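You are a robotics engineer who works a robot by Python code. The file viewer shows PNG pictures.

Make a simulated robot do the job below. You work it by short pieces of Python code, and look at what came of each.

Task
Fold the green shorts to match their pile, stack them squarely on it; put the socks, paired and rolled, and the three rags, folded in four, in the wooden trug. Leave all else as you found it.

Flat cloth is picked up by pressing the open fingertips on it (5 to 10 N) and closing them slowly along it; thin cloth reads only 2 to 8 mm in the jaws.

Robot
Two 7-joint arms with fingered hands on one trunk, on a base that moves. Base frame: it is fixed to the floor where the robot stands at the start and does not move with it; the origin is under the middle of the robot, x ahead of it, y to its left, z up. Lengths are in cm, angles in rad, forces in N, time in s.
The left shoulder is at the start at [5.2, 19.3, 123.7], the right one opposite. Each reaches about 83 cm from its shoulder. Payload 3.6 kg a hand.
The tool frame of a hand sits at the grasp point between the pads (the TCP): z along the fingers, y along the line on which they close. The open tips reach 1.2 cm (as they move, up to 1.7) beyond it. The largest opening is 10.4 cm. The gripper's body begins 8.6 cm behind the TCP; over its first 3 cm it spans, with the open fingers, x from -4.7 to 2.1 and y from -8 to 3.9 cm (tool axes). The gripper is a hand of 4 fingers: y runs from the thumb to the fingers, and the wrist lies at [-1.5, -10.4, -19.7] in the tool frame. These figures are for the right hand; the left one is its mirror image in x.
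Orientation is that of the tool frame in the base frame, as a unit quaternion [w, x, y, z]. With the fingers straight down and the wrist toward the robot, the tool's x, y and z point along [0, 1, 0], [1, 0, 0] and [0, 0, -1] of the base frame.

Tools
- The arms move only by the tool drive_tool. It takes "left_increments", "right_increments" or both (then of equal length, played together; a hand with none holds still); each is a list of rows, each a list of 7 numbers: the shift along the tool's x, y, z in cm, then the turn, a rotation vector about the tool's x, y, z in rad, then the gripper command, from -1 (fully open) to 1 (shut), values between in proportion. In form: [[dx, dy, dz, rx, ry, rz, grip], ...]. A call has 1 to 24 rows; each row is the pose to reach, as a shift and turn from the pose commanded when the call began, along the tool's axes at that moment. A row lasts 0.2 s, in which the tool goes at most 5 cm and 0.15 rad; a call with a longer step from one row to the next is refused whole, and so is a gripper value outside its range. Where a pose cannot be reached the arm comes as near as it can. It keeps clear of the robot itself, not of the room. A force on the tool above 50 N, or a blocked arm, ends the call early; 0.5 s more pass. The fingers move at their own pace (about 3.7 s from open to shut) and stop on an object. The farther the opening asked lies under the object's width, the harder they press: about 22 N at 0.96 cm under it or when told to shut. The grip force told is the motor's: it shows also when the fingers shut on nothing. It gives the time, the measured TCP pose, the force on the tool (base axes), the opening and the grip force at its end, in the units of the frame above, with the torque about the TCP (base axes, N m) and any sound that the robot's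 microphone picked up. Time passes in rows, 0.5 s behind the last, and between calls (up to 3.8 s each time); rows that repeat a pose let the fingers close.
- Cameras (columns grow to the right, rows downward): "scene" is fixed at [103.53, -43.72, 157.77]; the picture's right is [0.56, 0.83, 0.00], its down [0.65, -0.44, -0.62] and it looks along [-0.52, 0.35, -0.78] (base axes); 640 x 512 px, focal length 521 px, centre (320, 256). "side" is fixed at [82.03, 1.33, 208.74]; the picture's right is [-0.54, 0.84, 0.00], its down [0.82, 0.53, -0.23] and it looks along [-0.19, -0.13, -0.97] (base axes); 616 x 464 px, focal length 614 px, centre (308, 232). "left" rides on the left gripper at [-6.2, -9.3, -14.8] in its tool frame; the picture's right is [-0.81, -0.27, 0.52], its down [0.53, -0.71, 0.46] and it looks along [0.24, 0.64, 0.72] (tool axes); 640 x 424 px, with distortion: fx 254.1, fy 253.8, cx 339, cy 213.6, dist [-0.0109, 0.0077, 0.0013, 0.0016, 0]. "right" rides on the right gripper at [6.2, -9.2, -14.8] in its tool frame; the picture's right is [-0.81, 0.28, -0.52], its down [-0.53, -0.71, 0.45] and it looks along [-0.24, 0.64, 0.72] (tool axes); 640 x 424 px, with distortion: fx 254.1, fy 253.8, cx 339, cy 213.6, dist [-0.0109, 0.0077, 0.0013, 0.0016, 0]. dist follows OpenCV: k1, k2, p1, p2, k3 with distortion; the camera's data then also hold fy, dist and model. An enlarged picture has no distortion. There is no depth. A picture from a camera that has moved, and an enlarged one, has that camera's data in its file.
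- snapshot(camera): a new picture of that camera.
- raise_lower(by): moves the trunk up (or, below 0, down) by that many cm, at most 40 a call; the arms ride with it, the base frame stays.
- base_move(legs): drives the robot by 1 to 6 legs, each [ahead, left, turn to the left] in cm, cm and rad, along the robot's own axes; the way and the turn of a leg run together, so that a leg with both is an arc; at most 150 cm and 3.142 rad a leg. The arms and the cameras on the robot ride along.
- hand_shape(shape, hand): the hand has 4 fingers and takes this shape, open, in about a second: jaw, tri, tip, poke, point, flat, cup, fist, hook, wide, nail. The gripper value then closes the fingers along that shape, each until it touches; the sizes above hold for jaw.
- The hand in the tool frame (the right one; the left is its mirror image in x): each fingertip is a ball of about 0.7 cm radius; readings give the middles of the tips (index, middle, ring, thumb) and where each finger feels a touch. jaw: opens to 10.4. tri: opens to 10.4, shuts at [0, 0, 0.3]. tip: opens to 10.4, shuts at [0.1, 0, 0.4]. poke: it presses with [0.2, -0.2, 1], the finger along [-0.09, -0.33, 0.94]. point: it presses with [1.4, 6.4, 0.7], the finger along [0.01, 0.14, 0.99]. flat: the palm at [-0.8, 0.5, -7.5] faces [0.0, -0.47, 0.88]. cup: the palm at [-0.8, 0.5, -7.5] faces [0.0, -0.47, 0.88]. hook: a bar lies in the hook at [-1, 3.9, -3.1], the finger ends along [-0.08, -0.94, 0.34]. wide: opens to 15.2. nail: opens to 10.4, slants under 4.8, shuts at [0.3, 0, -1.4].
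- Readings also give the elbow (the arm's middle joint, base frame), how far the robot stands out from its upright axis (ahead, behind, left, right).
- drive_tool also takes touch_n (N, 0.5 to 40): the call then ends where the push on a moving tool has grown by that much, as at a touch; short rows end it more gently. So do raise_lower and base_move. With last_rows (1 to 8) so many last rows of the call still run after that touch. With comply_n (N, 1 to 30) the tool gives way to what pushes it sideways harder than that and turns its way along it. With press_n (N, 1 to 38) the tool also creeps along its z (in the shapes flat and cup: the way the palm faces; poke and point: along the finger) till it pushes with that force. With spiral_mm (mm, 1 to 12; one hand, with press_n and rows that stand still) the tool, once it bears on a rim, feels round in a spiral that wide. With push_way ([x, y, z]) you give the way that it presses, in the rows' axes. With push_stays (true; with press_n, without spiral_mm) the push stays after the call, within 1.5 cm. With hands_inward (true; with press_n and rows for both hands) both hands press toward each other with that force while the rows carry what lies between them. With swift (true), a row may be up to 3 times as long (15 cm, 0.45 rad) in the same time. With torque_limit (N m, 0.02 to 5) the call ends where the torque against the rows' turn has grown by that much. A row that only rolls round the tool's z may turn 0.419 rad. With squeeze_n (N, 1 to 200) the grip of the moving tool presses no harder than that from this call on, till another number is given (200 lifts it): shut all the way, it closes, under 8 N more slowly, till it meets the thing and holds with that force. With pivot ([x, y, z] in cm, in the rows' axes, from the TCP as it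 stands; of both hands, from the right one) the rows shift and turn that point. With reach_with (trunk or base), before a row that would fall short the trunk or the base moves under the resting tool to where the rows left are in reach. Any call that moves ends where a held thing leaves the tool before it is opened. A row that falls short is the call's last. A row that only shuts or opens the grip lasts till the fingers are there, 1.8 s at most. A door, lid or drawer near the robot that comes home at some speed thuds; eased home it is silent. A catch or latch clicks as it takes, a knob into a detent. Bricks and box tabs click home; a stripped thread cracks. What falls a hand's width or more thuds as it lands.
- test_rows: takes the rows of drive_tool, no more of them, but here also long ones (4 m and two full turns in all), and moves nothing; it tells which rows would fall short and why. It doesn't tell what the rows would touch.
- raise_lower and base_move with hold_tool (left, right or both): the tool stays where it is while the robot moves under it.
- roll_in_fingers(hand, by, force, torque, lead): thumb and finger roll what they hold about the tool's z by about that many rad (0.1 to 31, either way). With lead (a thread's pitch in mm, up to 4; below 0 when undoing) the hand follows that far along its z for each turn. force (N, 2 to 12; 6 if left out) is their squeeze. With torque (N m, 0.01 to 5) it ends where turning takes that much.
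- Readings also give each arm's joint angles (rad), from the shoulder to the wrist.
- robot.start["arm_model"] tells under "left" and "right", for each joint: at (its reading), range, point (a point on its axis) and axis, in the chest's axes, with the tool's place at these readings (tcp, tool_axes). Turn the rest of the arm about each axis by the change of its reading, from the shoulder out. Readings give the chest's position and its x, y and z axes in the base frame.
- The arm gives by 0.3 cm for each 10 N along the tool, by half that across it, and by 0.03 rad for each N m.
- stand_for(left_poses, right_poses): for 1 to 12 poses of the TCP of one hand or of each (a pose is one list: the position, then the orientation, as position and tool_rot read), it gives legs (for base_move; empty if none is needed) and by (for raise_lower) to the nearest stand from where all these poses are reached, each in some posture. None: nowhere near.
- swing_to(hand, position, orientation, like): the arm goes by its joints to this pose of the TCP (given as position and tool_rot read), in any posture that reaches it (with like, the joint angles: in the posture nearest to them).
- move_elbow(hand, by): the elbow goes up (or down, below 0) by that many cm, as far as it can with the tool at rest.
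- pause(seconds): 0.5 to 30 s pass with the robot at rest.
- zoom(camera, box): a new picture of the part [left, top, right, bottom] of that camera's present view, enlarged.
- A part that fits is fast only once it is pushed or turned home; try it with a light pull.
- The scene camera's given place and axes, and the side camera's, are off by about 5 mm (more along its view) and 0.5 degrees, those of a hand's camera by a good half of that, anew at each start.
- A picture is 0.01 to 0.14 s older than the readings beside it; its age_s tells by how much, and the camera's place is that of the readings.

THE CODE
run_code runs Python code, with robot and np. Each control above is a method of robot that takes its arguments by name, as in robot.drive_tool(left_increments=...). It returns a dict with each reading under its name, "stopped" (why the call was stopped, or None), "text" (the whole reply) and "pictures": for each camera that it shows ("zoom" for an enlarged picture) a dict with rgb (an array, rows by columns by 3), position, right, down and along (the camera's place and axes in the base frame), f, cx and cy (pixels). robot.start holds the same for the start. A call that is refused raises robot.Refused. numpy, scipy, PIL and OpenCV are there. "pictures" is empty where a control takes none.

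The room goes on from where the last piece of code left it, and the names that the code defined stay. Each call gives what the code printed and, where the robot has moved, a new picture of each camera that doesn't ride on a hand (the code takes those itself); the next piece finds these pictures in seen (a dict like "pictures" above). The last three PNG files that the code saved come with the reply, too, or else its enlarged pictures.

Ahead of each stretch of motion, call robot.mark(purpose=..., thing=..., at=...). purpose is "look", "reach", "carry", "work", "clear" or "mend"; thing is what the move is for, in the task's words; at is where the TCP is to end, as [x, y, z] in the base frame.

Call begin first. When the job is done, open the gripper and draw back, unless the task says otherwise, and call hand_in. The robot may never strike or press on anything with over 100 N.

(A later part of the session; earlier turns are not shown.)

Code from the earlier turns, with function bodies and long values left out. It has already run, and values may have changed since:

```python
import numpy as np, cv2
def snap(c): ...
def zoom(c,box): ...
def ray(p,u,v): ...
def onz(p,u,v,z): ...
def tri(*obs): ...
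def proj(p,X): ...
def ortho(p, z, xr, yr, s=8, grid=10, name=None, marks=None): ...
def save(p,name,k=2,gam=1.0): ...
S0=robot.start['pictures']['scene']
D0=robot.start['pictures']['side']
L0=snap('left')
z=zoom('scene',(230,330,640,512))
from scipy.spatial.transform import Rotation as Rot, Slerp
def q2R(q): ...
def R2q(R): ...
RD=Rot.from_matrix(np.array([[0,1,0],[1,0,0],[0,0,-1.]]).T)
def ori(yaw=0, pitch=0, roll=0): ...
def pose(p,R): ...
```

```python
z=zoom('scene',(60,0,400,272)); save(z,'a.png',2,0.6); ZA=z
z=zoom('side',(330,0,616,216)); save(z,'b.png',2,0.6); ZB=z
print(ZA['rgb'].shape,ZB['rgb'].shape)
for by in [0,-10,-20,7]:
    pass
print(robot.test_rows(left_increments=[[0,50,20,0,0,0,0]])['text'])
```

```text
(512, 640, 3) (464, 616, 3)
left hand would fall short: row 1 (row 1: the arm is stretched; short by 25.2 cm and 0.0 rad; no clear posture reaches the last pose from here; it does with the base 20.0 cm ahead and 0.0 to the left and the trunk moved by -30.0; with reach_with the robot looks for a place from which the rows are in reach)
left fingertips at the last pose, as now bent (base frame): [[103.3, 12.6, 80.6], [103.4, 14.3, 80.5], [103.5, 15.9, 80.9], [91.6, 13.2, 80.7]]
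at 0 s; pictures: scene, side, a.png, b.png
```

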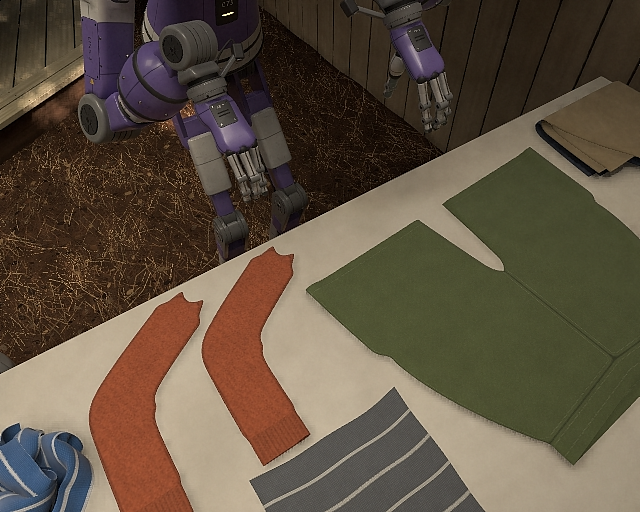

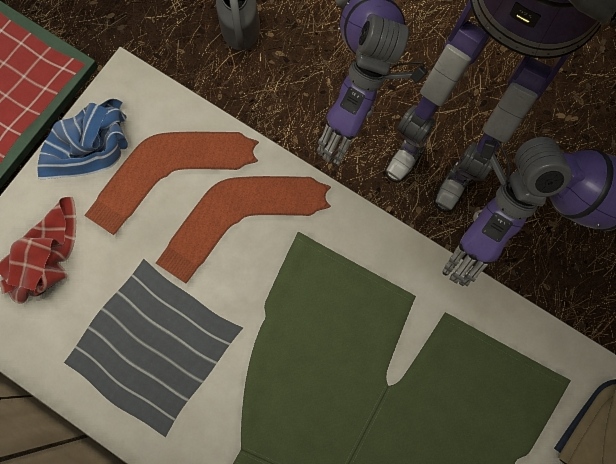

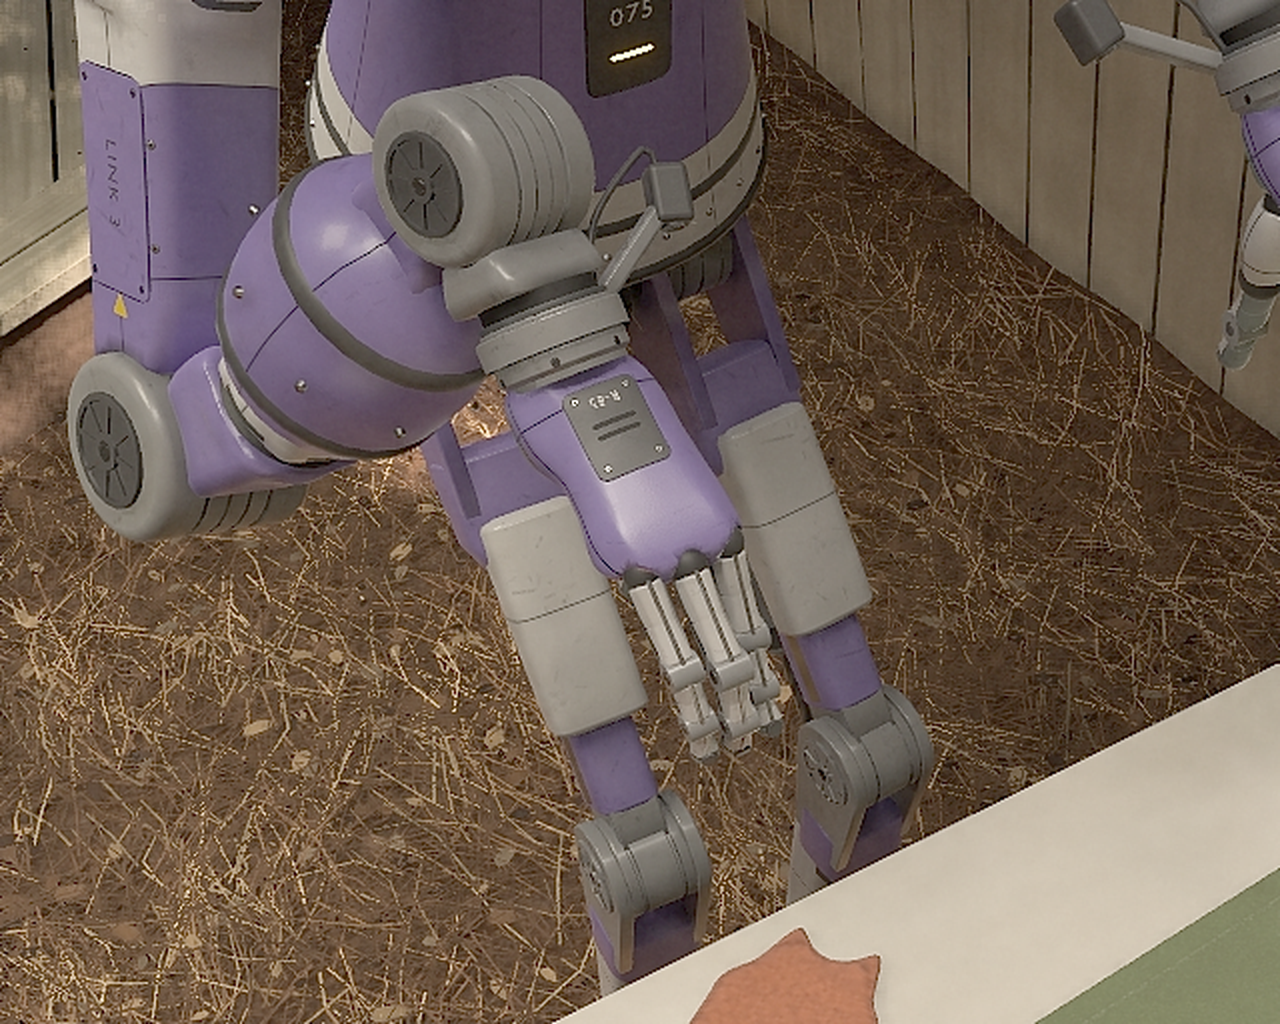

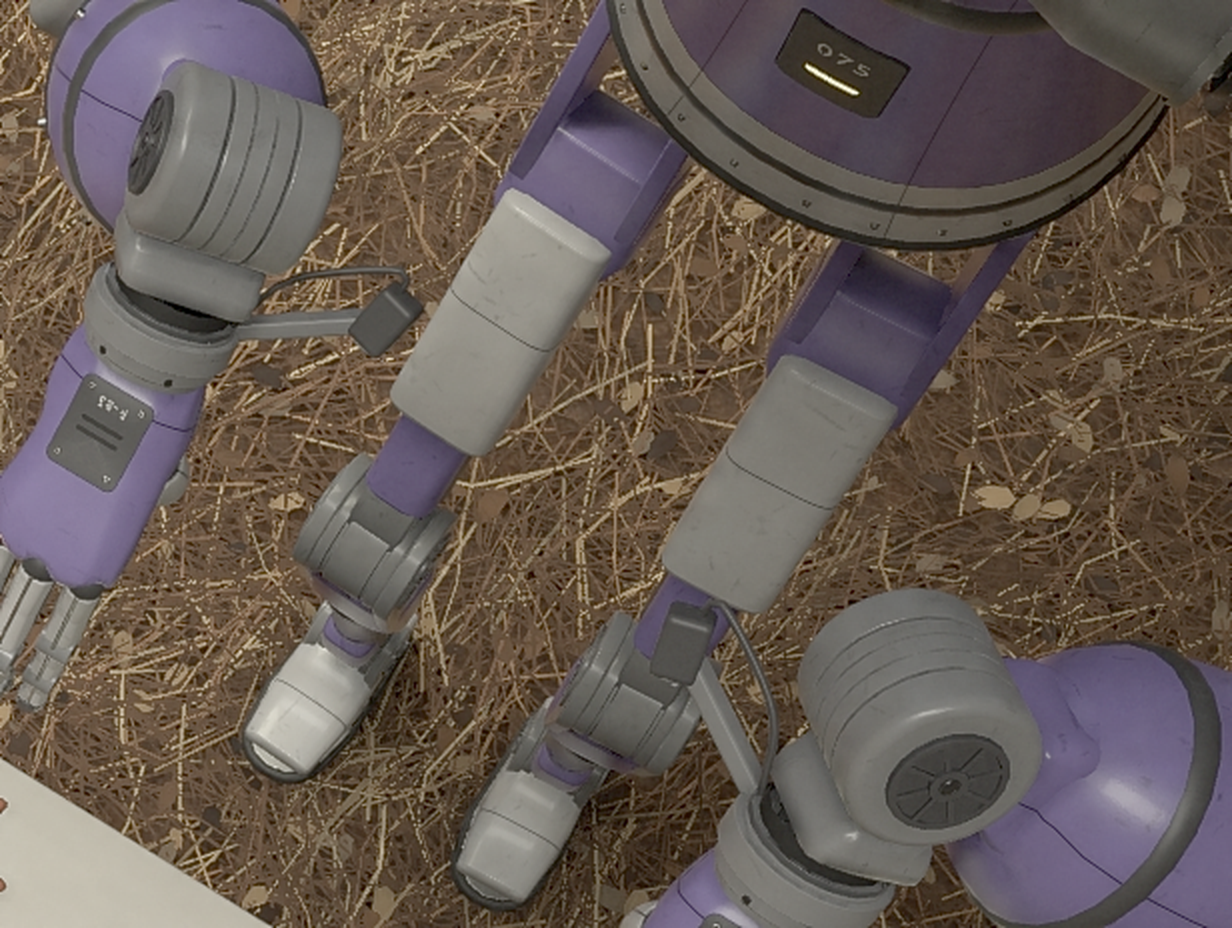

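```python
print('bar',tri((ZA,632/2,50/2),(ZB,832/2,78/2)))
print('thigh plate top R',tri((ZA,485/2,525/2),(ZB,512/2,192/2)), tri((ZA,555/2,735/2),(ZB,392/2,400/2)))
print('knee',tri((ZA,675/2,870/2),(ZB,365/2,570/2)))
print('rivet',tri((ZA,710/2,212/2),(ZB,806/2,204/2)),tri((ZA,710/2,212/2),(ZB,875/2,227/2)))
for zz in (85,90,95): print(zz,onz(ZB,760/2,195/2,zz))
AM=robot.start['arm_model']
def fk(side,q,allp=False):
    m=AM[side]; R=np.eye(3); t=np.zeros(3); pts=[];axs=[]
    for i in range(7):
        a=np.array(m['axis'][i]);a=a/np.linalg.norm(a); p=np.array(m['point'][i])
        pts.append(R@p+t); axs.append(R@a)
        Ri=Rot.from_rotvec(a*(q[i]-m['at'][i])).as_matrix()
        t=R@(p-Ri@p)+t; R=R@Ri
    P=R@np.array(m['tcp'])+t; O=R@np.array(m['tool_axes']).T
    return (P,O,np.array(pts),np.array(axs)) if allp else (P,O)
st=robot.start
C=np.array(st['chest axes']).T; cp=np.array(st['chest position'])
for s in ('left','right'):
    P,O,pts,ax=fk(s,st[s+'_joint angles'],True); print(C@P+cp); print((pts@C.T+cp).round(1))
import time
t=time.time()
for x in (75,80,85,90,95,100,105):
  for pit in (0,20,40):
    r=robot.stand_for(left_poses=[pose((x,19,81),ori(0,pit))]); print(x,pit,r['legs'],r['by'],end=' | ')
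  print()
print(time.time()-t)
```

```text
bar (array([  5.03,  -0.27, 105.37]), [0.39, 0.39])
thigh plate top R (array([ -2.42, -12.52,  73.52]), [0.53, 0.53]) (array([  5.26, -13.26,  60.38]), [0.21, 0.21])
knee (array([11.49, -9.28, 49.75]), [0.88, 0.88])
rivet (array([ 5.  ,  2.35, 95.38]), [1.35, 1.35]) (array([ 1.19,  5.12, 92.15]), [0.4, 0.4])
85 [-2.50244442 -0.82202742 85.        ]
90 [ 0.9132839  -0.73506979 90.        ]
95 [ 4.32901222 -0.64811216 95.        ]
[ 47.49836016  13.18309117 100.90615726]
[[  5.2  12.5 123.7]
 [  5.2  19.3 123.7]
 [ 10.5  25.7 119.4]
 [ 25.4  38.9 110. ]
 [ 31.   31.6 112.9]
 [ 37.1  14.7 120.6]
 [ 40.4  14.7 116.2]]
[ 38.69505013 -16.42516595  94.3986322 ]
[[  5.2 -12.5 123.7]
 [  5.2 -19.3 123.7]
 [  6.  -22.9 115.1]
 [ 10.6 -30.6  95. ]
 [ 17.9 -26.6 100. ]
 [ 28.2 -17.9 114.1]
 [ 31.5 -17.9 109.7]]
75 0 [[7.5, 0.0, 0.0]] -20.0 | 75 20 [[7.5, 0.0, 0.0]] -10.0 | 75 40 [] -20.0 | 
80 0 [[22.5, 0.0, 0.0]] 0.0 | 80 20 [[7.5, 0.0, 0.0]] -20.0 | 80 40 [] -30.0 | 
85 0 [[22.5, 0.0, 0.0]] -10.0 | 85 20 [[15.0, 0.0, 0.0]] -20.0 | 85 40 [[15.0, 0.0, 0.0]] -10.0 | 
90 0 [[22.5, 0.0, 0.0]] -20.0 | 90 20 [[22.5, 0.0, 0.0]] -10.0 | 90 40 [[15.0, 0.0, 0.0]] -20.0 | 
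95 0 [[37.5, 0.0, 0.0]] 0.0 | 95 20 [[22.5, 0.0, 0.0]] -20.0 | 95 40 [[15.0, 0.0, 0.0]] -30.0 | 
100 0 [[37.5, 0.0, 0.0]] -10.0 | 100 20 [[30.0, 0.0, 0.0]] -20.0 | 100 40 [[30.0, 0.0, 0.0]] -10.0 | 
105 0 [[37.5, 0.0, 0.0]] -20.0 | 105 20 [[37.5, 0.0, 0.0]] -10.0 | 105 40 [[30.0, 0.0, 0.0]] -20.0 | 
2.748764753341675
at 0 s; pictures: scene, side
```

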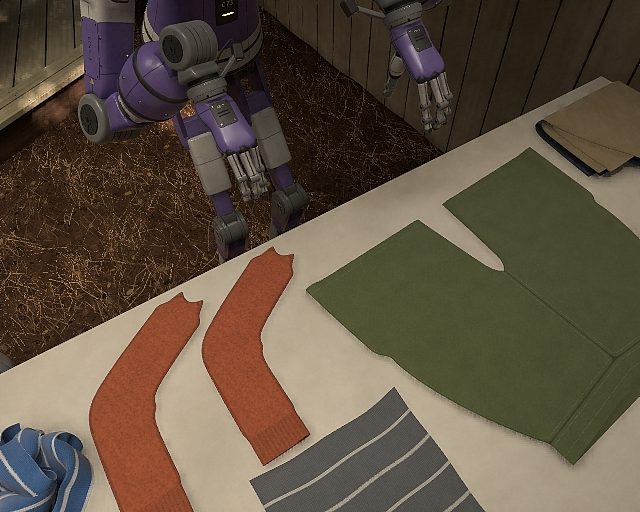

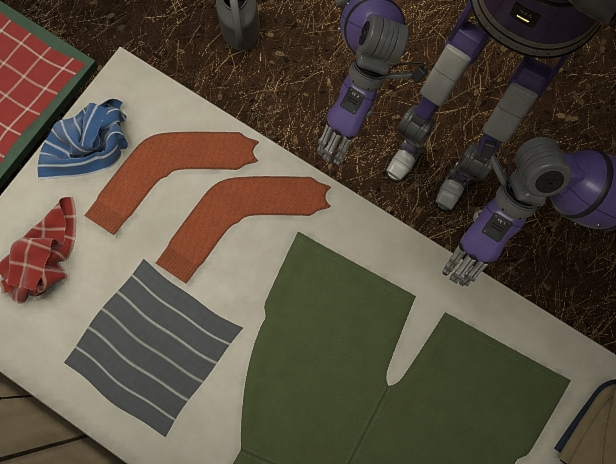

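```python
from scipy.optimize import least_squares
def rodr(a,t):
    K=np.array([[0,-a[2],a[1]],[a[2],0,-a[0]],[-a[1],a[0],0]]); return np.eye(3)+np.sin(t)*K+(1-np.cos(t))*K@K
_A={s:[(np.array(a)/np.linalg.norm(a),np.array(p)) for a,p in zip(AM[s]['axis'],AM[s]['point'])] for s in AM}
_T={s:Rot.from_matrix(np.array(AM[s]['tool_axes']).T).as_matrix() for s in AM}
def fk(side,q):
    m=AM[side]; R=np.eye(3); t=np.zeros(3); pts=np.zeros((7,3));axs=np.zeros((7,3))
    for i,(a,p) in enumerate(_A[side]):
        pts[i]=R@p+t; axs[i]=R@a
        Ri=rodr(a,q[i]-m['at'][i]); t=R@(p-Ri@p)+t; R=R@Ri
    return R@np.array(m['tcp'])+t, R@_T[side], pts, axs
def ik(side,P,O,q0,it=60):
    lo,hi=np.array(AM[side]['range']).T; lo=lo+0.04; hi=hi-0.04; q=np.clip(np.array(q0,float),lo,hi)
    for k in range(it):
        p,o,pts,ax=fk(side,q)
        e=np.r_[P-p,20*Rot.from_matrix(O@o.T).as_rotvec()]
        if np.linalg.norm(e)<0.05: break
        J=np.vstack([np.cross(ax,p-pts).T,20*ax.T])
        act=np.ones(7)
        for _ in range(3):
            Ja=J*act; dq=Ja.T@np.linalg.solve(Ja@Ja.T+4*np.eye(6),e)
            bad=((q<=lo+1e-6)&(dq<0))|((q>=hi-1e-6)&(dq>0))
            if not bad.any(): break
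            act[bad]=0
        dq*=min(1,0.35/np.abs(dq).max()) if np.abs(dq).max()>0 else 1
        q=np.clip(q+dq,lo,hi)
    return q,np.linalg.norm(e),pts
def chest_at(bx,by,h,cx=3.31,cz=124.39,pitch=0.372):
    Rz=Rot.from_euler('z',h).as_matrix(); return np.array([bx,by,0])+Rz@np.array([cx,0,cz]), Rz@Rot.from_euler('y',pitch).as_matrix()
def torso_clear(pts,P):
    # chest frame: torso ~ ellipse cylinder about x=-3
    segs=[(pts[3],pts[5],6.5),(pts[6],P,4)]
    m=1e9
    for a,b,r in segs:
        for t in np.linspace(0,1,6):
            c=a+(b-a)*t
            dz=max(0,c[2]-10,-42-c[2])
            d=np.hypot(max(np.hypot(c[0]+3,c[1])-13,0),dz)-r
            m=min(m,d)
    return m
def reach(side,p,R,ch,q0=None):
    cp,C=ch; P=C.T@(np.array(p)-cp); O=C.T@R.as_matrix()
    best=None
    for s in ([q0] if q0 is not None else [])+[AM['left']['at'] if side=='left' else [1.27,0.75,-0.9,2.2,0.66,-1.7,1.06],[0.8,0.5,-0.5,1.5,0.5,-1,0.5],[1.3,1.2,-1.3,1.8,1.0,-1,1.0]]:
        q,e,pts=ik(side,P,O,s); c=torso_clear(pts,P)
        sc=e+max(0,-c)
        if best is None or sc<best[0]: best=(sc,q,e,c,pts@C.T+cp)
        if sc<0.1: break
    return best
t=time.time()
for h in (0,-0.3,-0.6):
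 for bx in (33,):
  for by in (15,25,35,45):
    ch=chest_at(bx,by,h,8,116,0.55)
    out=[]
    for side,p,R in [('left',(100,35,81),ori(-90,0,-30)),('left',(101,2,82),ori(-90,0,-30)),('left',(100,35,81),ori(-45,0,-20)),('left',(101,2,82),ori(-45,20,-20)),
                     ('right',(56,44,81),ori(90)),('right',(57,15,108),ori(90)),('right',(60,-14,82),ori(90)),('right',(56,44,81),ori(90,0,-15))]:
        b=reach(side,p,R,ch); out.append((round(b[2],1),round(b[3],1)))
    print(h,bx,by,' '.join(f"{a:.1f}/{b:.0f}" for a,b in out))
print(time.time()-t, ori(-90,0,-30).apply([0,0,1]))
```

```text
0 33 15 8.3/22 9.9/15 0.0/26 0.0/21 0.0/10 2.2/1 0.0/28 0.0/7
0 33 25 7.4/20 12.7/16 0.0/25 1.1/14 0.0/7 3.8/6 0.0/30 0.0/3
0 33 35 7.6/18 17.0/16 0.0/23 5.6/14 0.0/6 1.7/12 0.0/31 0.3/2
0 33 45 9.3/15 20.6/13 0.0/18 12.6/14 2.5/11 0.0/20 0.0/31 5.4/10
-0.3 33 15 5.3/27 6.1/20 0.0/31 0.0/27 4.6/6 0.0/0 0.0/27 2.0/2
-0.3 33 25 4.3/27 8.5/18 0.0/30 0.0/24 0.0/7 0.0/4 0.0/31 0.0/3
-0.3 33 35 4.2/25 12.1/19 0.0/29 0.0/18 0.0/6 0.0/10 0.0/32 0.0/1
-0.3 33 45 5.2/21 16.8/13 0.0/27 6.0/16 0.0/8 0.0/18 0.0/31 1.4/5
-0.6 33 15 3.8/31 2.8/27 0.0/32 0.0/31 8.2/-0 0.0/1 0.0/26 5.1/-4
-0.6 33 25 1.8/29 4.7/23 0.0/32 0.0/29 0.3/4 0.0/3 0.0/30 0.0/2
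-0.6 33 35 1.1/28 7.6/24 0.0/31 0.0/27 0.0/6 0.0/9 0.0/30 0.0/2
-0.6 33 45 1.7/27 11.9/19 0.0/30 0.0/21 0.0/8 0.0/16 0.0/28 0.0/4
1.4423813819885254 [-5.00000000e-01 -1.11022302e-16 -8.66025404e-01]
at 0 s; pictures: none, as the robot has not moved
```

```python
print('can',[onz(D0,238,25,z).round(0) for z in (0,15,30)])
ST=dict(robot.start)
def upd(r):
    for k,v in r.items():
        if k not in('pictures','text'): ST[k]=v
    return r
def cur(s): return np.array(ST[s+'_position'],float), q2R(ST[s+'_tool_rot'])
def chest(): return np.array(ST['chest position']), np.array(ST['chest axes']).T
def brief(r=None,sides=('left','right')):
    if r is not None and r.get('stopped'): print('STOPPED:',r['stopped'])
    if r is not None:
        for l in r['text'].split('\n'):
            k=l.split(':')[0]
            if k not in r and l.strip(): print('>>',l)
    for s in sides:
        p,R=cur(s); print(s,p,'z',R.apply([0,0,1]).round(2),'y',R.apply([0,1,0]).round(2),'F',ST[s+'_wrist_force'],'w',ST[s+'_grip_width'],'ff',ST[s+'_finger_force'],'elb',ST[s+'_elbow'])
    print('t',ST['time_s'],'base',ST['robot x, y, heading'],'chest',ST['chest position'],'pitch',round(float(np.arcsin(-ST['chest axes'][0][2])),3),ST['trunk travel left (down, up)'])
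def leg_to(x,y,h,frm=None):
    bx,by,bh=frm if frm is not None else ST['robot x, y, heading']; th=h-bh
    d=Rot.from_euler('z',-bh).apply([x-bx,y-by,0])[:2]
    if abs(th)>1e-3:
        a,b=np.sin(th)/th,(1-np.cos(th))/th; d=np.linalg.solve([[a,-b],[b,a]],d)
    return [float(d[0]),float(d[1]),float(th)]
robot.mark(purpose="reach",thing="green shorts",at=[83,26,101])
lg=leg_to(34,30,-0.35); print(lg)
r=upd(robot.base_move(legs=[lg])); print(r['text'])
L1=snap('left');R1=snap('right'); save(L1,'a.png');save(R1,'b.png')
```

```text
can [array([-13., -92.,   0.]), array([ -6., -85.,  15.]), array([  1., -78.,  30.])]
[28.373166726981054, 35.542152272103586, -0.349]
time_s: 3.8
left_position: [82.74, 26.08, 100.96]
left_tool_rot: [-0.001, 0.819, 0.574, 0.0]
left_wrist_force: [0.3, 0.3, 0.6]
left_wrist_torque: [-0.02, 0.07, -0.04]
left_grip_width: 10.37
left_finger_force: 0.1
left_shape: jaw
left_fingertips: [[-0.59, 5.76, 0.35], [1.1, 5.9, 0.46], [2.72, 5.97, 0.09], [-0.01, -5.96, 0.16]]
left_joint angles: [1.274, 0.752, -0.895, 2.204, 0.665, -1.703, 1.058]
left_elbow: [70.8, 57.8, 110.0]
right_position: [64.39, 1.28, 94.38]
right_tool_rot: [0.0, 0.819, 0.574, 0.0]
right_wrist_force: [0.2, 0.0, 0.2]
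right_wrist_torque: [0.0, 0.04, 0.01]
right_grip_width: 10.37
right_finger_force: 0.0
right_shape: jaw
right_fingertips: [[0.66, 5.83, 0.25], [-1.08, 5.93, 0.41], [-2.81, 5.91, 0.05], [-0.01, -5.88, 0.19]]
right_joint angles: [0.463, 0.393, -0.253, 2.484, 0.19, -1.833, 0.478]
right_elbow: [33.2, -2.4, 94.9]
trunk travel left (down, up): [-46.4, 7.2]
robot x, y, heading: [33.73, 29.92, -0.354]
stands out: [55.0, 26.0, 46.0, 37.0]
chest position: [36.71, 28.76, 124.39]
chest axes: [[0.8759, -0.3175, -0.3633], [0.341, 0.9401, 0.0004], [0.3414, -0.1242, 0.9317]]
at 4 s; pictures: scene, side, a.png, b.png
```

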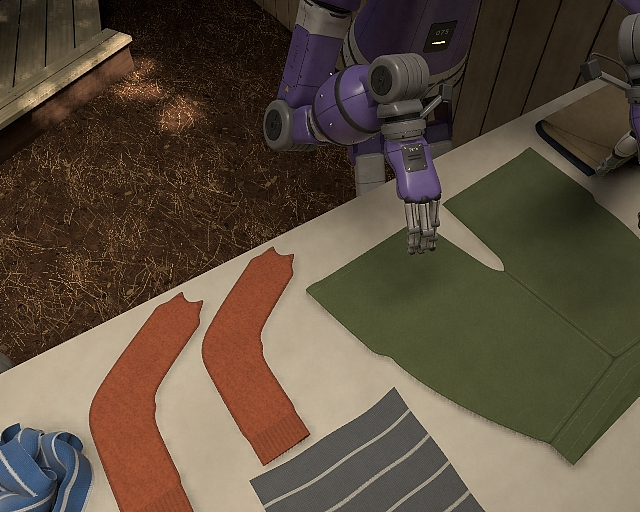

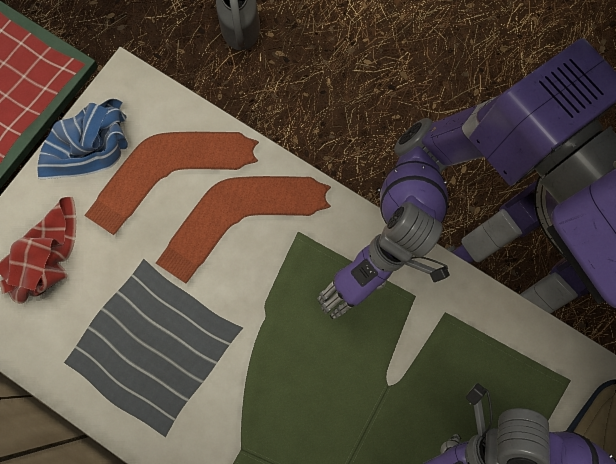

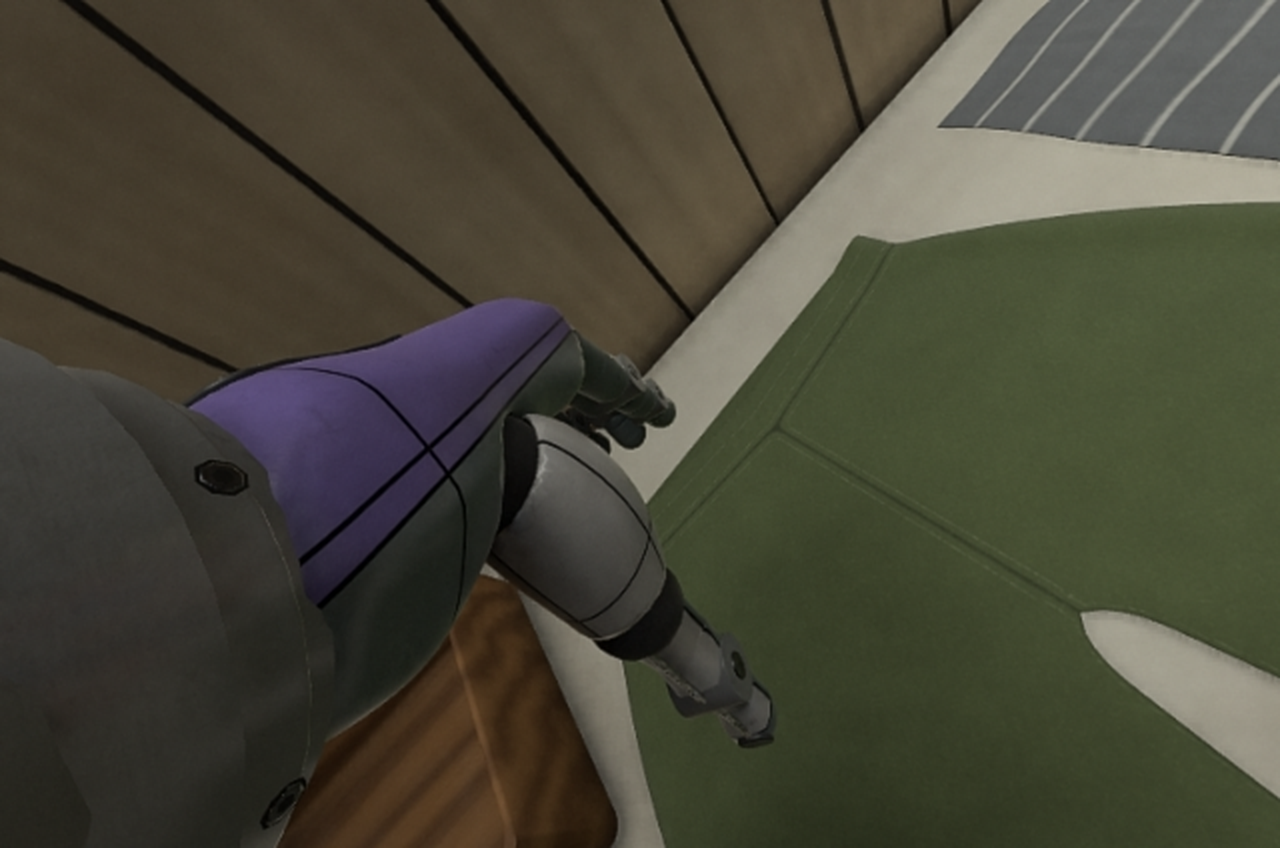

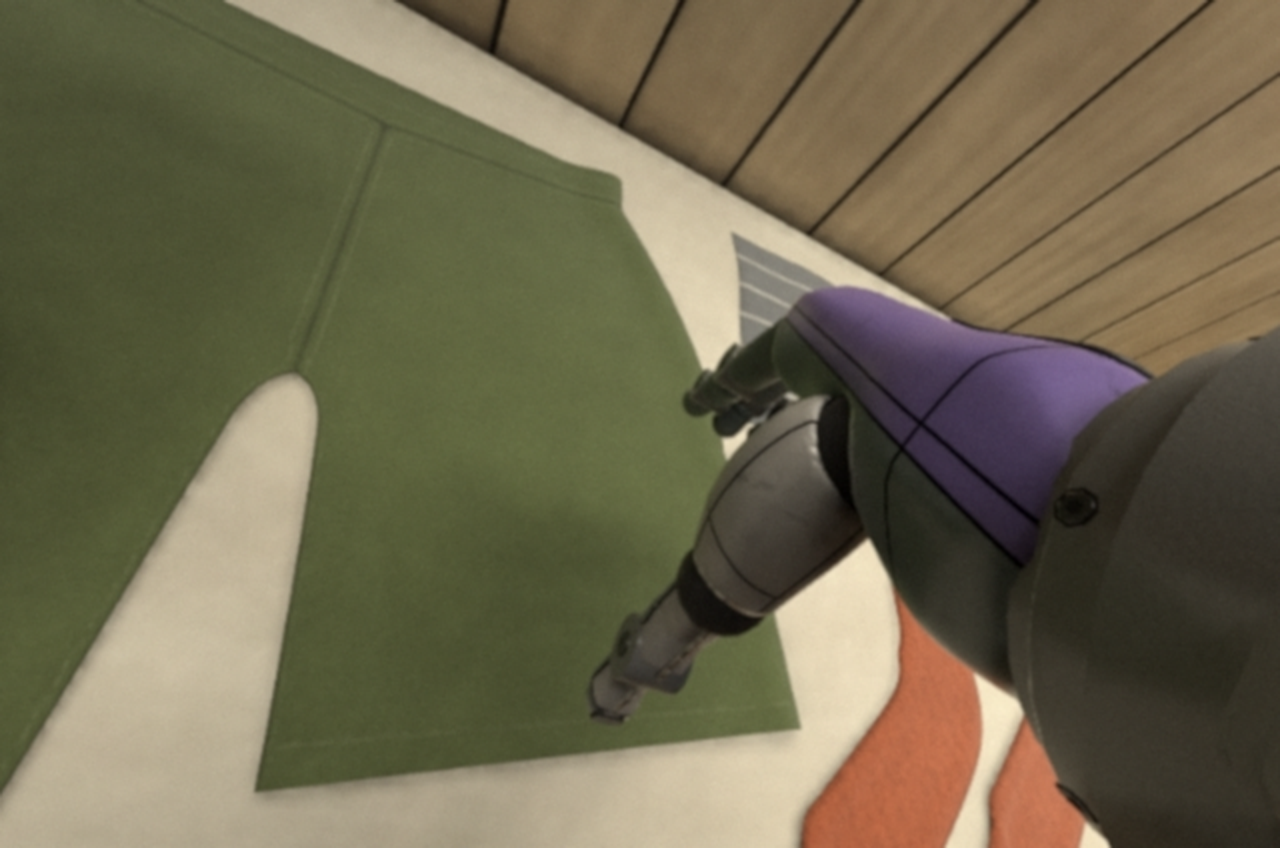

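```python
from scipy.interpolate import CubicSpline, PchipInterpolator
from scipy.spatial.transform import RotationSpline
G={'left':-1.0,'right':-1.0}
def gw(w): return float(np.clip(1-2*w/10.4,-1,1))
def mkpath(s,wps,start=None):
    p0,R0_=cur(s) if start is None else start
    P=[p0];Rs=[R0_];g=[G[s]]
    for w in wps:
        P.append(np.array(w[0],float) if w[0] is not None else P[-1]); Rs.append(w[1] if len(w)>1 and w[1] is not None else Rs[-1]); g.append(w[2] if len(w)>2 and w[2] is not None else g[-1])
    return np.array(P),Rs,np.array(g)
def plan(left=None,right=None,v=4.0,w=0.125,ease=True,n=None,lin=False):
    hands={s:mkpath(s,x) for s,x in(('left',left),('right',right)) if x}
    K=len(next(iter(hands.values()))[0])
    seg=np.full(K-1,0.3)
    for P,Rs,g in hands.values():
        assert len(P)==K
        for i in range(K-1): seg[i]=max(seg[i],np.linalg.norm(P[i+1]-P[i])/v,(Rs[i].inv()*Rs[i+1]).magnitude()/w)
    T=np.r_[0,np.cumsum(seg)]
    N=n or max(1,int(np.ceil(T[-1]*(1.12 if ease else 1))))
    while True:
        u=np.arange(1,N+1)/N
        if ease and N>=4:
            vv=np.ones(N); vv[0]=0.55; vv[-1]=0.4; vv[-2]=0.8; u=np.cumsum(vv)/vv.sum()
        t=np.clip(u*T[-1],0,T[-1]); out={}; ok=True
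        for s,(P,Rs,g) in hands.items():
            pp=(np.stack([np.interp(t,T,P[:,j]) for j in range(3)],1) if lin or K==2 else PchipInterpolator(T,P)(t))
            rr=Slerp(T,Rot.concatenate(Rs))(t); gg=np.interp(t,T,g)
            Ri=Rs[0].inv()
            rows=np.c_[Ri.apply(pp-P[0]),(Ri*rr).as_rotvec(),gg]
            dp=np.linalg.norm(np.diff(np.vstack([P[0],pp]),axis=0),axis=1).max()
            allr=Rot.concatenate([Rs[0],rr]); dr=(allr[:-1].inv()*allr[1:]).magnitude().max()
            if dp>4.95 or dr>0.148: ok=False
            out[s]=(rows,pp,rr,gg)
        if ok: return out
        N+=1
def rows_of(out,a,b):
    kw={}
    for s,(rows,pp,rr,gg) in out.items():
        if a==0: kw[s+'_increments']=rows[a:b].round(4).tolist()
        else:
            Ri=rr[a-1].inv(); kw[s+'_increments']=np.c_[Ri.apply(pp[a:b]-pp[a-1]),(Ri*rr[a:b]).as_rotvec(),gg[a:b]].round(4).tolist()
    return kw
def test(left=None,right=None,**k):
    out=plan(left,right,**k); N=len(next(iter(out.values()))[0])
    idx=np.unique(np.linspace(0,N-1,min(N,24)).round().astype(int))
    r=robot.test_rows(**{s+'_increments':o[0][idx].round(4).tolist() for s,o in out.items()})
    print('N',N,'|','\n'.join(l for l in r['text'].split('\n') if 'fingertips' not in l)); return r
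def go(left=None,right=None,v=4.0,w=0.125,ease=True,n=None,lin=False,hold=0,quiet=False,**opt):
    out=plan(left,right,v,w,ease,n,lin); N=len(next(iter(out.values()))[0])
    nc=int(np.ceil((N+hold)/24)); cuts=np.linspace(0,N,nc+1).round().astype(int)
    for a,b in zip(cuts[:-1],cuts[1:]):
        kw=rows_of(out,a,b)
        if b==N and hold:
            for k in kw: kw[k]=(kw[k]+[kw[k][-1]]*hold)[:24]
        r=upd(robot.drive_tool(**kw,**opt))
        for s in out: G[s]=float(out[s][3][b-1])
        if r['stopped']: break
    if not quiet: brief(r,tuple(out))
    return r
wp=[((63,20,103),ori(30),gw(7))]
test(right=wp)
robot.mark(purpose="reach",thing="green shorts",at=[63,20,103])
r=go(right=wp)
R2=snap('right'); save(R2,'a.png',2,0.8)
ortho(R2,83,(40,125),(10,100),s=10,name='b.png');
```

```text
N 8 | right hand would fall short: row 2, 3, 4, 5, 6, 7, 8 (row 2: joint 4 at its end (1 is at the shoulder); short by 2.5 cm and 0.105 rad; the last pose is in reach with the trunk moved by 5.0 cm; with reach_with the robot looks for a place from which the rows are in reach)
right [64.48  3.41 95.29] z [ 0. -0. -1.] y [ 0.97 -0.24  0.  ] F [0.0, -0.2, -0.1] w 9.7 ff 0.2 elb [34.2, -2.4, 95.0]
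t 4.5 base [33.76, 29.94, -0.354] chest [36.79, 28.79, 124.39] pitch 0.372 [-46.4, 7.2]
at 5 s; pictures: scene, side, a.png, b.png
```

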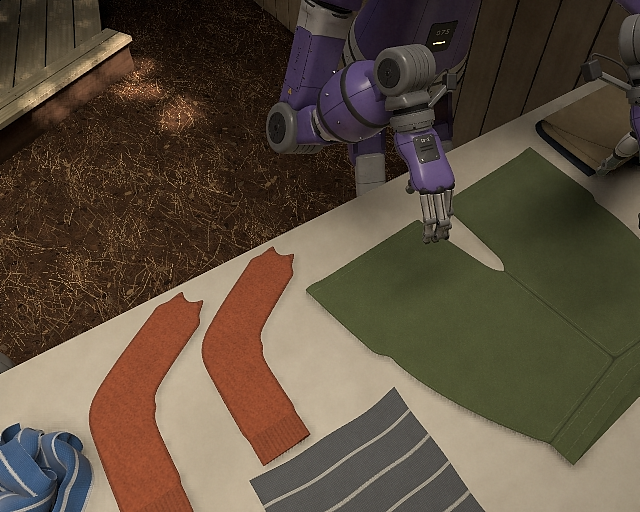

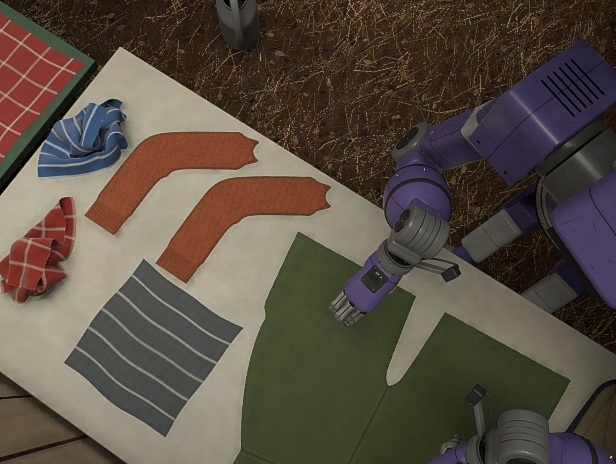

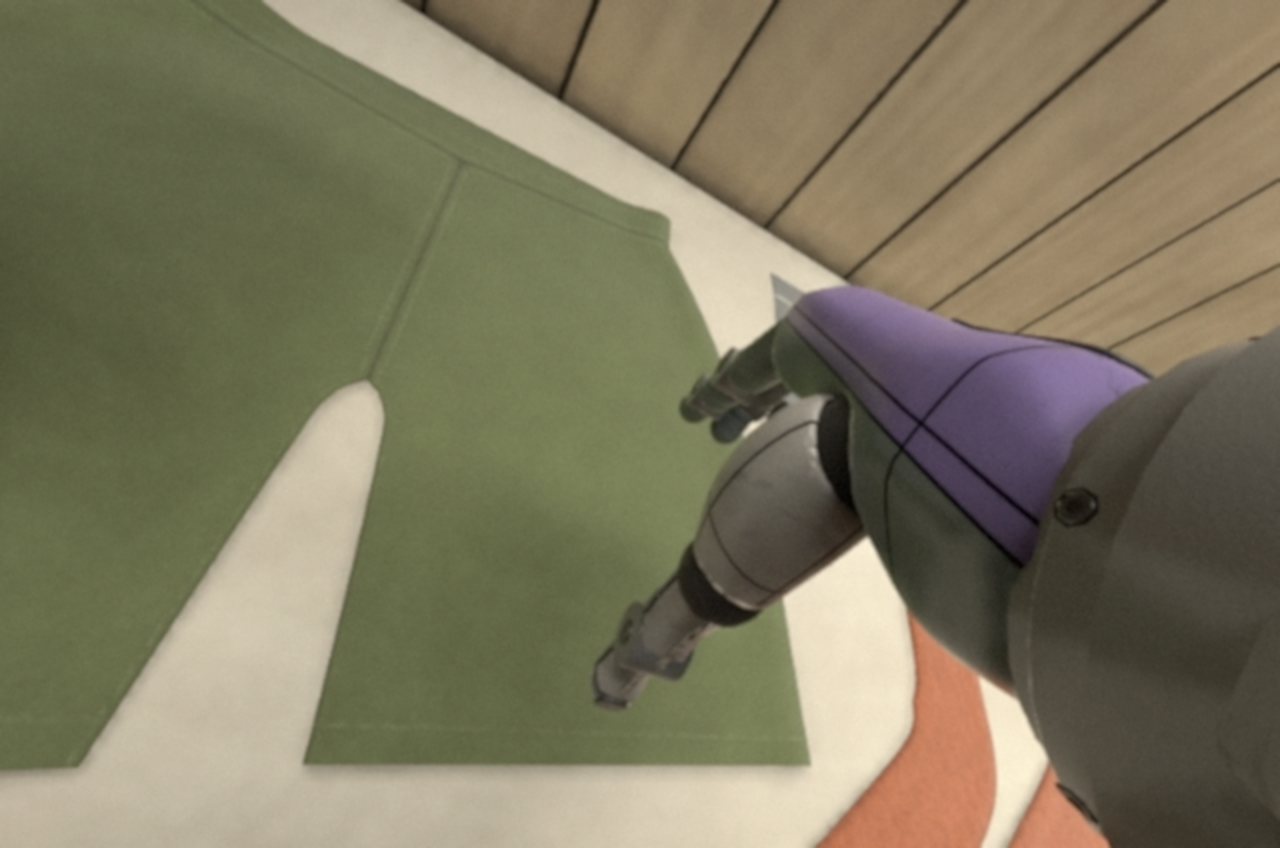

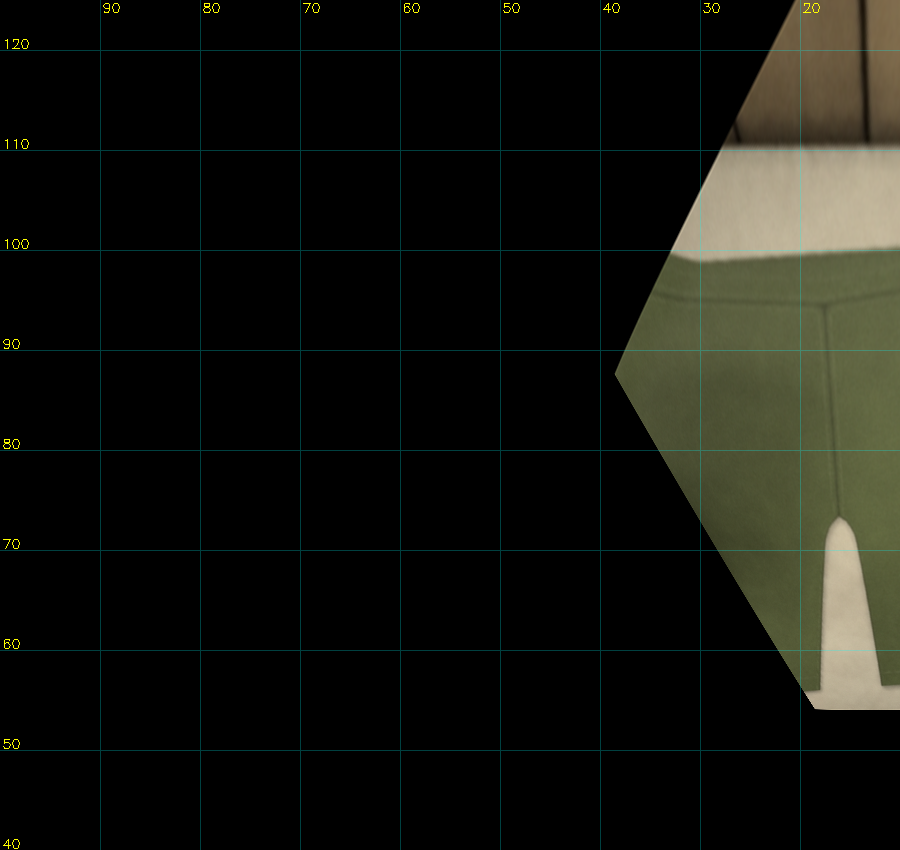

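```python
print(r['text'])
KNOWN=set(robot.start.keys())
def brief(r=None,sides=('left','right')):
    if r is not None and r.get('stopped'): print('STOPPED:',r['stopped'])
    if r is not None:
        for l in r['text'].split('\n'):
            k=l.split(':')[0]
            if k not in KNOWN and l.strip(): print('>>',l)
    for s in sides:
        p,R=cur(s); print(s,p,'z',R.apply([0,0,1]).round(2),'y',R.apply([0,1,0]).round(2),'F',ST[s+'_wrist_force'],'w',ST[s+'_grip_width'],'ff',ST[s+'_finger_force'],'elb',ST[s+'_elbow'])
    print('t',ST['time_s'],'base',ST['robot x, y, heading'],'chest',ST['chest position'],'pitch',round(float(np.arcsin(-ST['chest axes'][0][2])),3),ST['trunk travel left (down, up)'])
G['right']=gw(9.7)
def test(left=None,right=None,show=True,**k):
    out=plan(left,right,**k); N=len(next(iter(out.values()))[0])
    idx=np.unique(np.linspace(0,N-1,min(N,24)).round().astype(int))
    r=robot.test_rows(**{s+'_increments':o[0][idx].round(4).tolist() for s,o in out.items()})
    ok='fall short' not in r['text']
    if show or not ok: print('N',N,'|','\n'.join(l for l in r['text'].split('\n') if 'fingertips' not in l))
    return ok
def go(left=None,right=None,v=4.0,w=0.125,ease=True,n=None,lin=False,hold=0,quiet=False,force=False,**opt):
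    if not force and not test(left,right,show=False,v=v,w=w,ease=ease,n=n,lin=lin): raise RuntimeError('path falls short; not run')
    out=plan(left,right,v,w,ease,n,lin); N=len(next(iter(out.values()))[0])
    nc=int(np.ceil((N+hold)/24)); cuts=np.linspace(0,N,nc+1).round().astype(int)
    for a,b in zip(cuts[:-1],cuts[1:]):
        kw=rows_of(out,a,b)
        if b==N and hold:
            for k in kw: kw[k]=(kw[k]+[kw[k][-1]]*hold)[:24]
        r=upd(robot.drive_tool(**kw,**opt))
        for s in out: G[s]=float(out[s][3][b-1])
        if r['stopped'] or 'short' in r['text']: break
    if not quiet: brief(r,tuple(out))
    return r
for wp in ([((68,14,94),ori(10),gw(8)),((66,30,96),ori(45),gw(6))],
           [((68,14,94),ori(10),gw(8)),((66,30,96),ori(45),gw(6)),((56,44,83),ori(90),gw(5))],
           [((68,14,94),ori(10),gw(8)),((66,30,96),ori(45),gw(6)),((56,44,83),ori(70),gw(5))]):
    test(right=wp)
```

```text
time_s: 4.5
left_position: [82.82, 26.11, 100.94]
left_tool_rot: [-0.001, 0.819, 0.574, -0.001]
left_wrist_force: [0.3, 0.4, 0.8]
left_wrist_torque: [-0.02, 0.09, -0.04]
left_grip_width: 10.37
left_finger_force: 0.0
left_shape: jaw
left_fingertips: [[-0.59, 5.76, 0.35], [1.1, 5.9, 0.46], [2.72, 5.97, 0.09], [-0.01, -5.96, 0.16]]
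left_joint angles: [1.276, 0.752, -0.895, 2.204, 0.665, -1.703, 1.058]
left_elbow: [70.8, 57.8, 110.0]
right_position: [64.48, 3.41, 95.29]
right_tool_rot: [0.001, 0.789, 0.615, 0.0]
right_wrist_force: [0.0, -0.2, -0.1]
right_wrist_torque: [0.03, -0.02, 0.02]
right_grip_width: 9.7
right_finger_force: 0.2
right_shape: jaw
right_fingertips: [[0.63, 5.49, 0.39], [-1.11, 5.51, 0.37], [-2.63, 5.51, 0.05], [0.06, -5.46, 0.32]]
right_joint angles: [0.496, 0.386, -0.293, 2.512, 0.232, -1.859, 0.442]
right_elbow: [34.2, -2.4, 95.0]
right hand out of reach, approached as far as the arm can: row 2 (row 2: joint 4 at its end (1 is at the shoulder); short by 2.5 cm and 0.105 rad)
right joints allow a turn about the tool's z of: [0.873, -4.363]
trunk travel left (down, up): [-46.4, 7.2]
robot x, y, heading: [33.76, 29.94, -0.354]
stands out: [55.0, 26.0, 46.0, 37.0]
chest position: [36.79, 28.79, 124.39]
chest axes: [[0.8757, -0.3176, -0.3637], [0.341, 0.9401, 0.0001], [0.3418, -0.1241, 0.9315]]
N 10 | every row is in reach
N 17 | every row is in reach
N 16 | every row is in reach
at 5 s; pictures: scene, side
```

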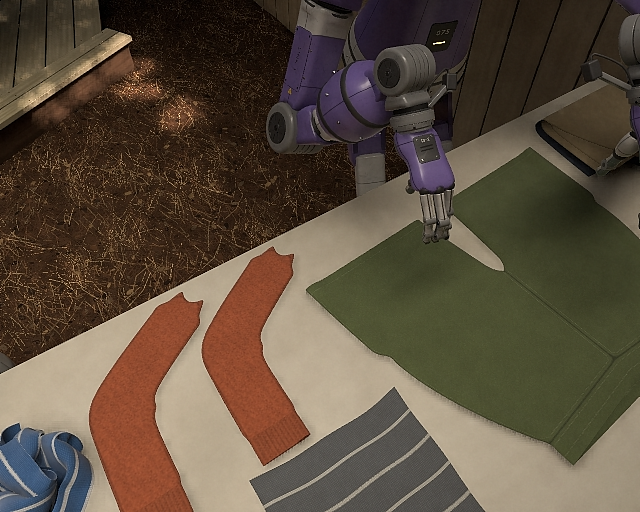

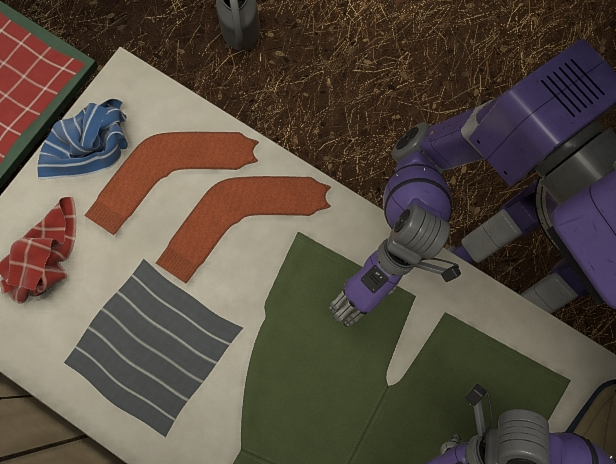

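```python
robot.mark(purpose="reach",thing="green shorts",at=[65,31,96])
r=go(right=[((67,14,94),ori(10),gw(8)),((65,31,96),ori(45),gw(6))])
R2=snap('right'); save(R2,'a.png',2,0.8)
ortho(R2,83,(40,125),(10,100),s=10,name='b.png');
```

```text
>> right joints allow a turn about the tool's z of: [0.698, -0.698]
right [64.99 30.99 96.05] z [-0.01  0.   -1.  ] y [ 0.71  0.7  -0.  ] F [0.2, 0.0, 0.0] w 5.87 ff 0.0 elb [49.7, 0.3, 99.7]
t 7.0 base [33.76, 29.94, -0.354] chest [36.8, 28.8, 124.37] pitch 0.373 [-46.4, 7.2]
at 7 s; pictures: scene, side, a.png, b.png
```

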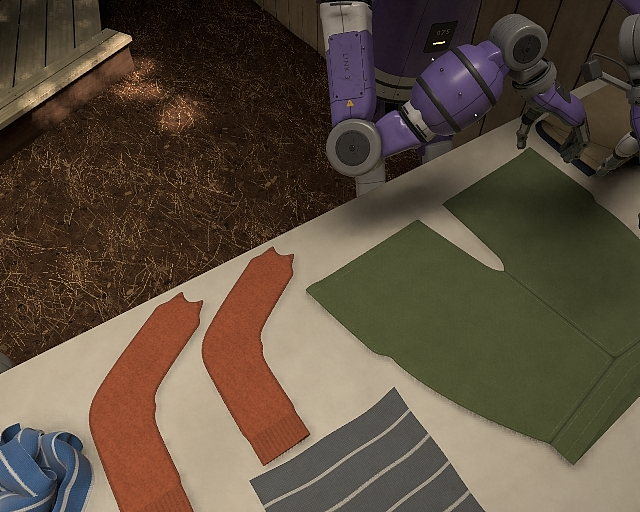

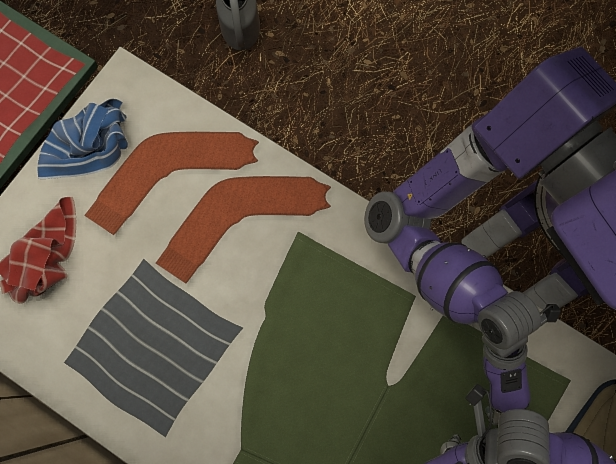

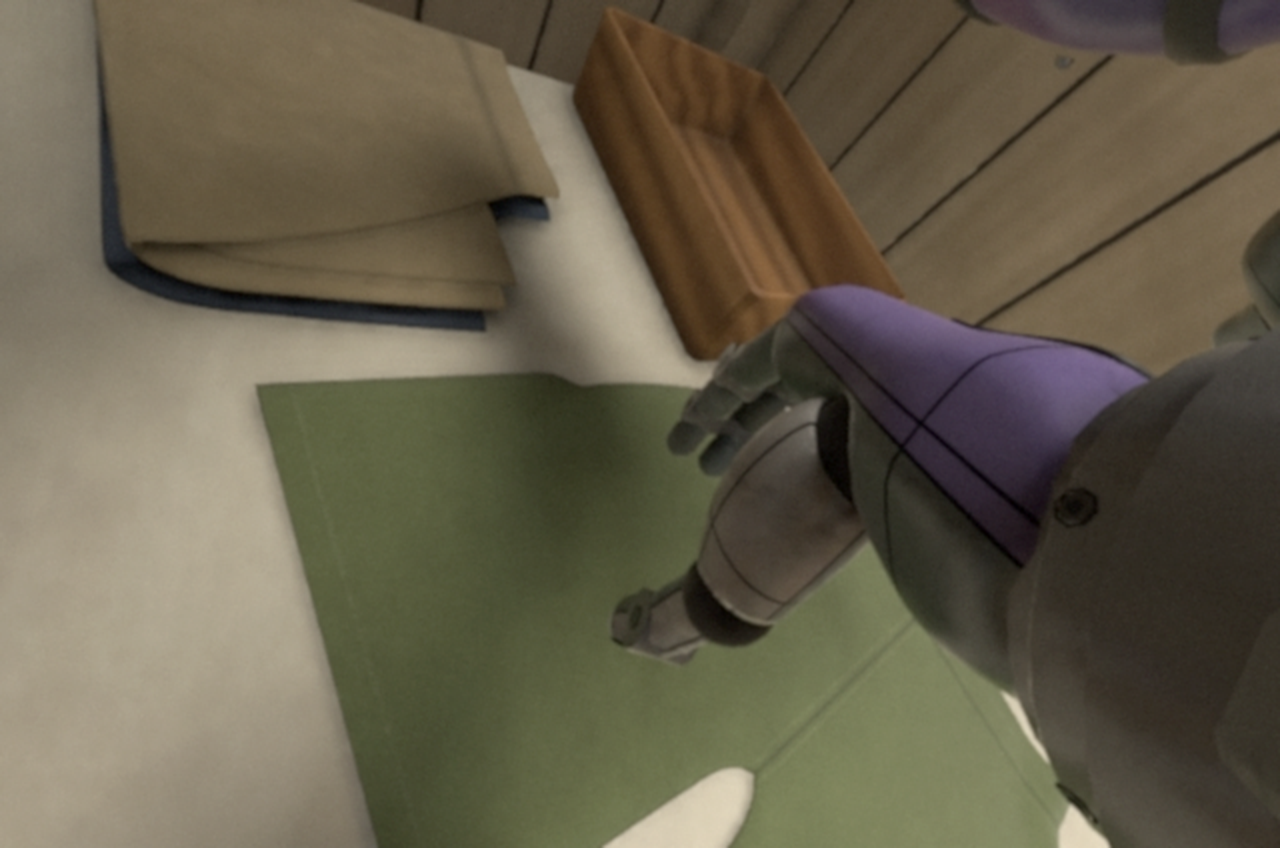

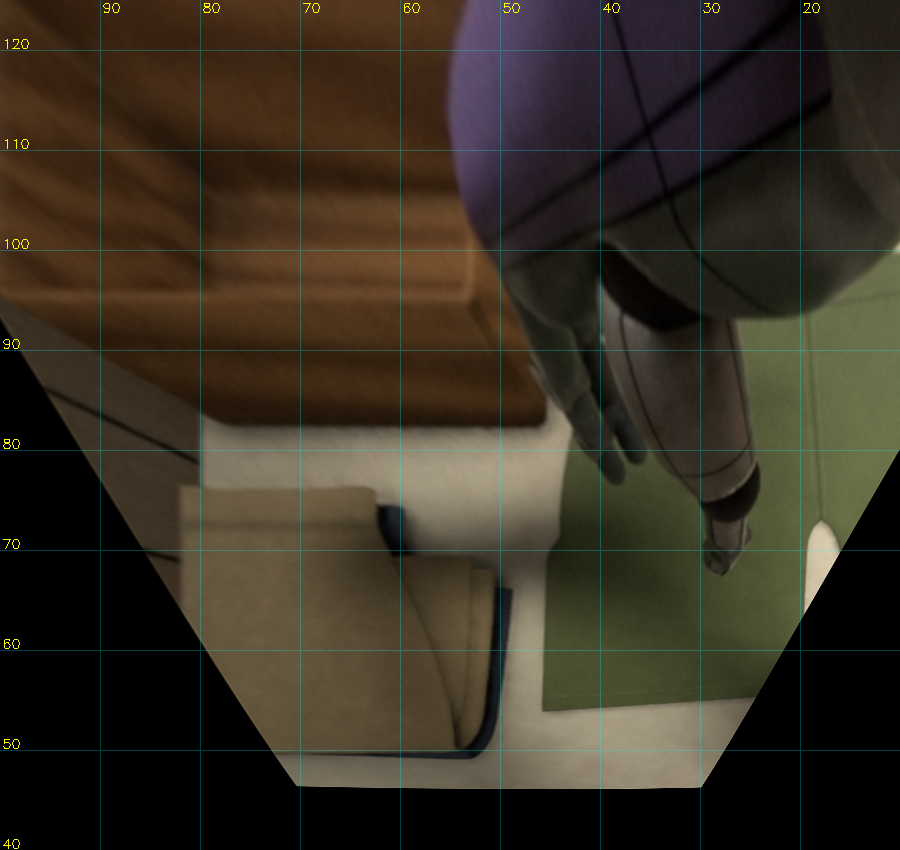

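```python
ZP=zoom('right',(20,0,300,186)); save(ZP,'a.png',2,0.8)
ZT=zoom('right',(250,0,530,186)); save(ZT,'b.png',2,0.8)
L2=snap('left'); save(L2,'c.png',2,0.8)
print(ZP['rgb'].shape)
```

```text
(422, 640, 3)
at 7 s; pictures: a.png, b.png, c.png
```

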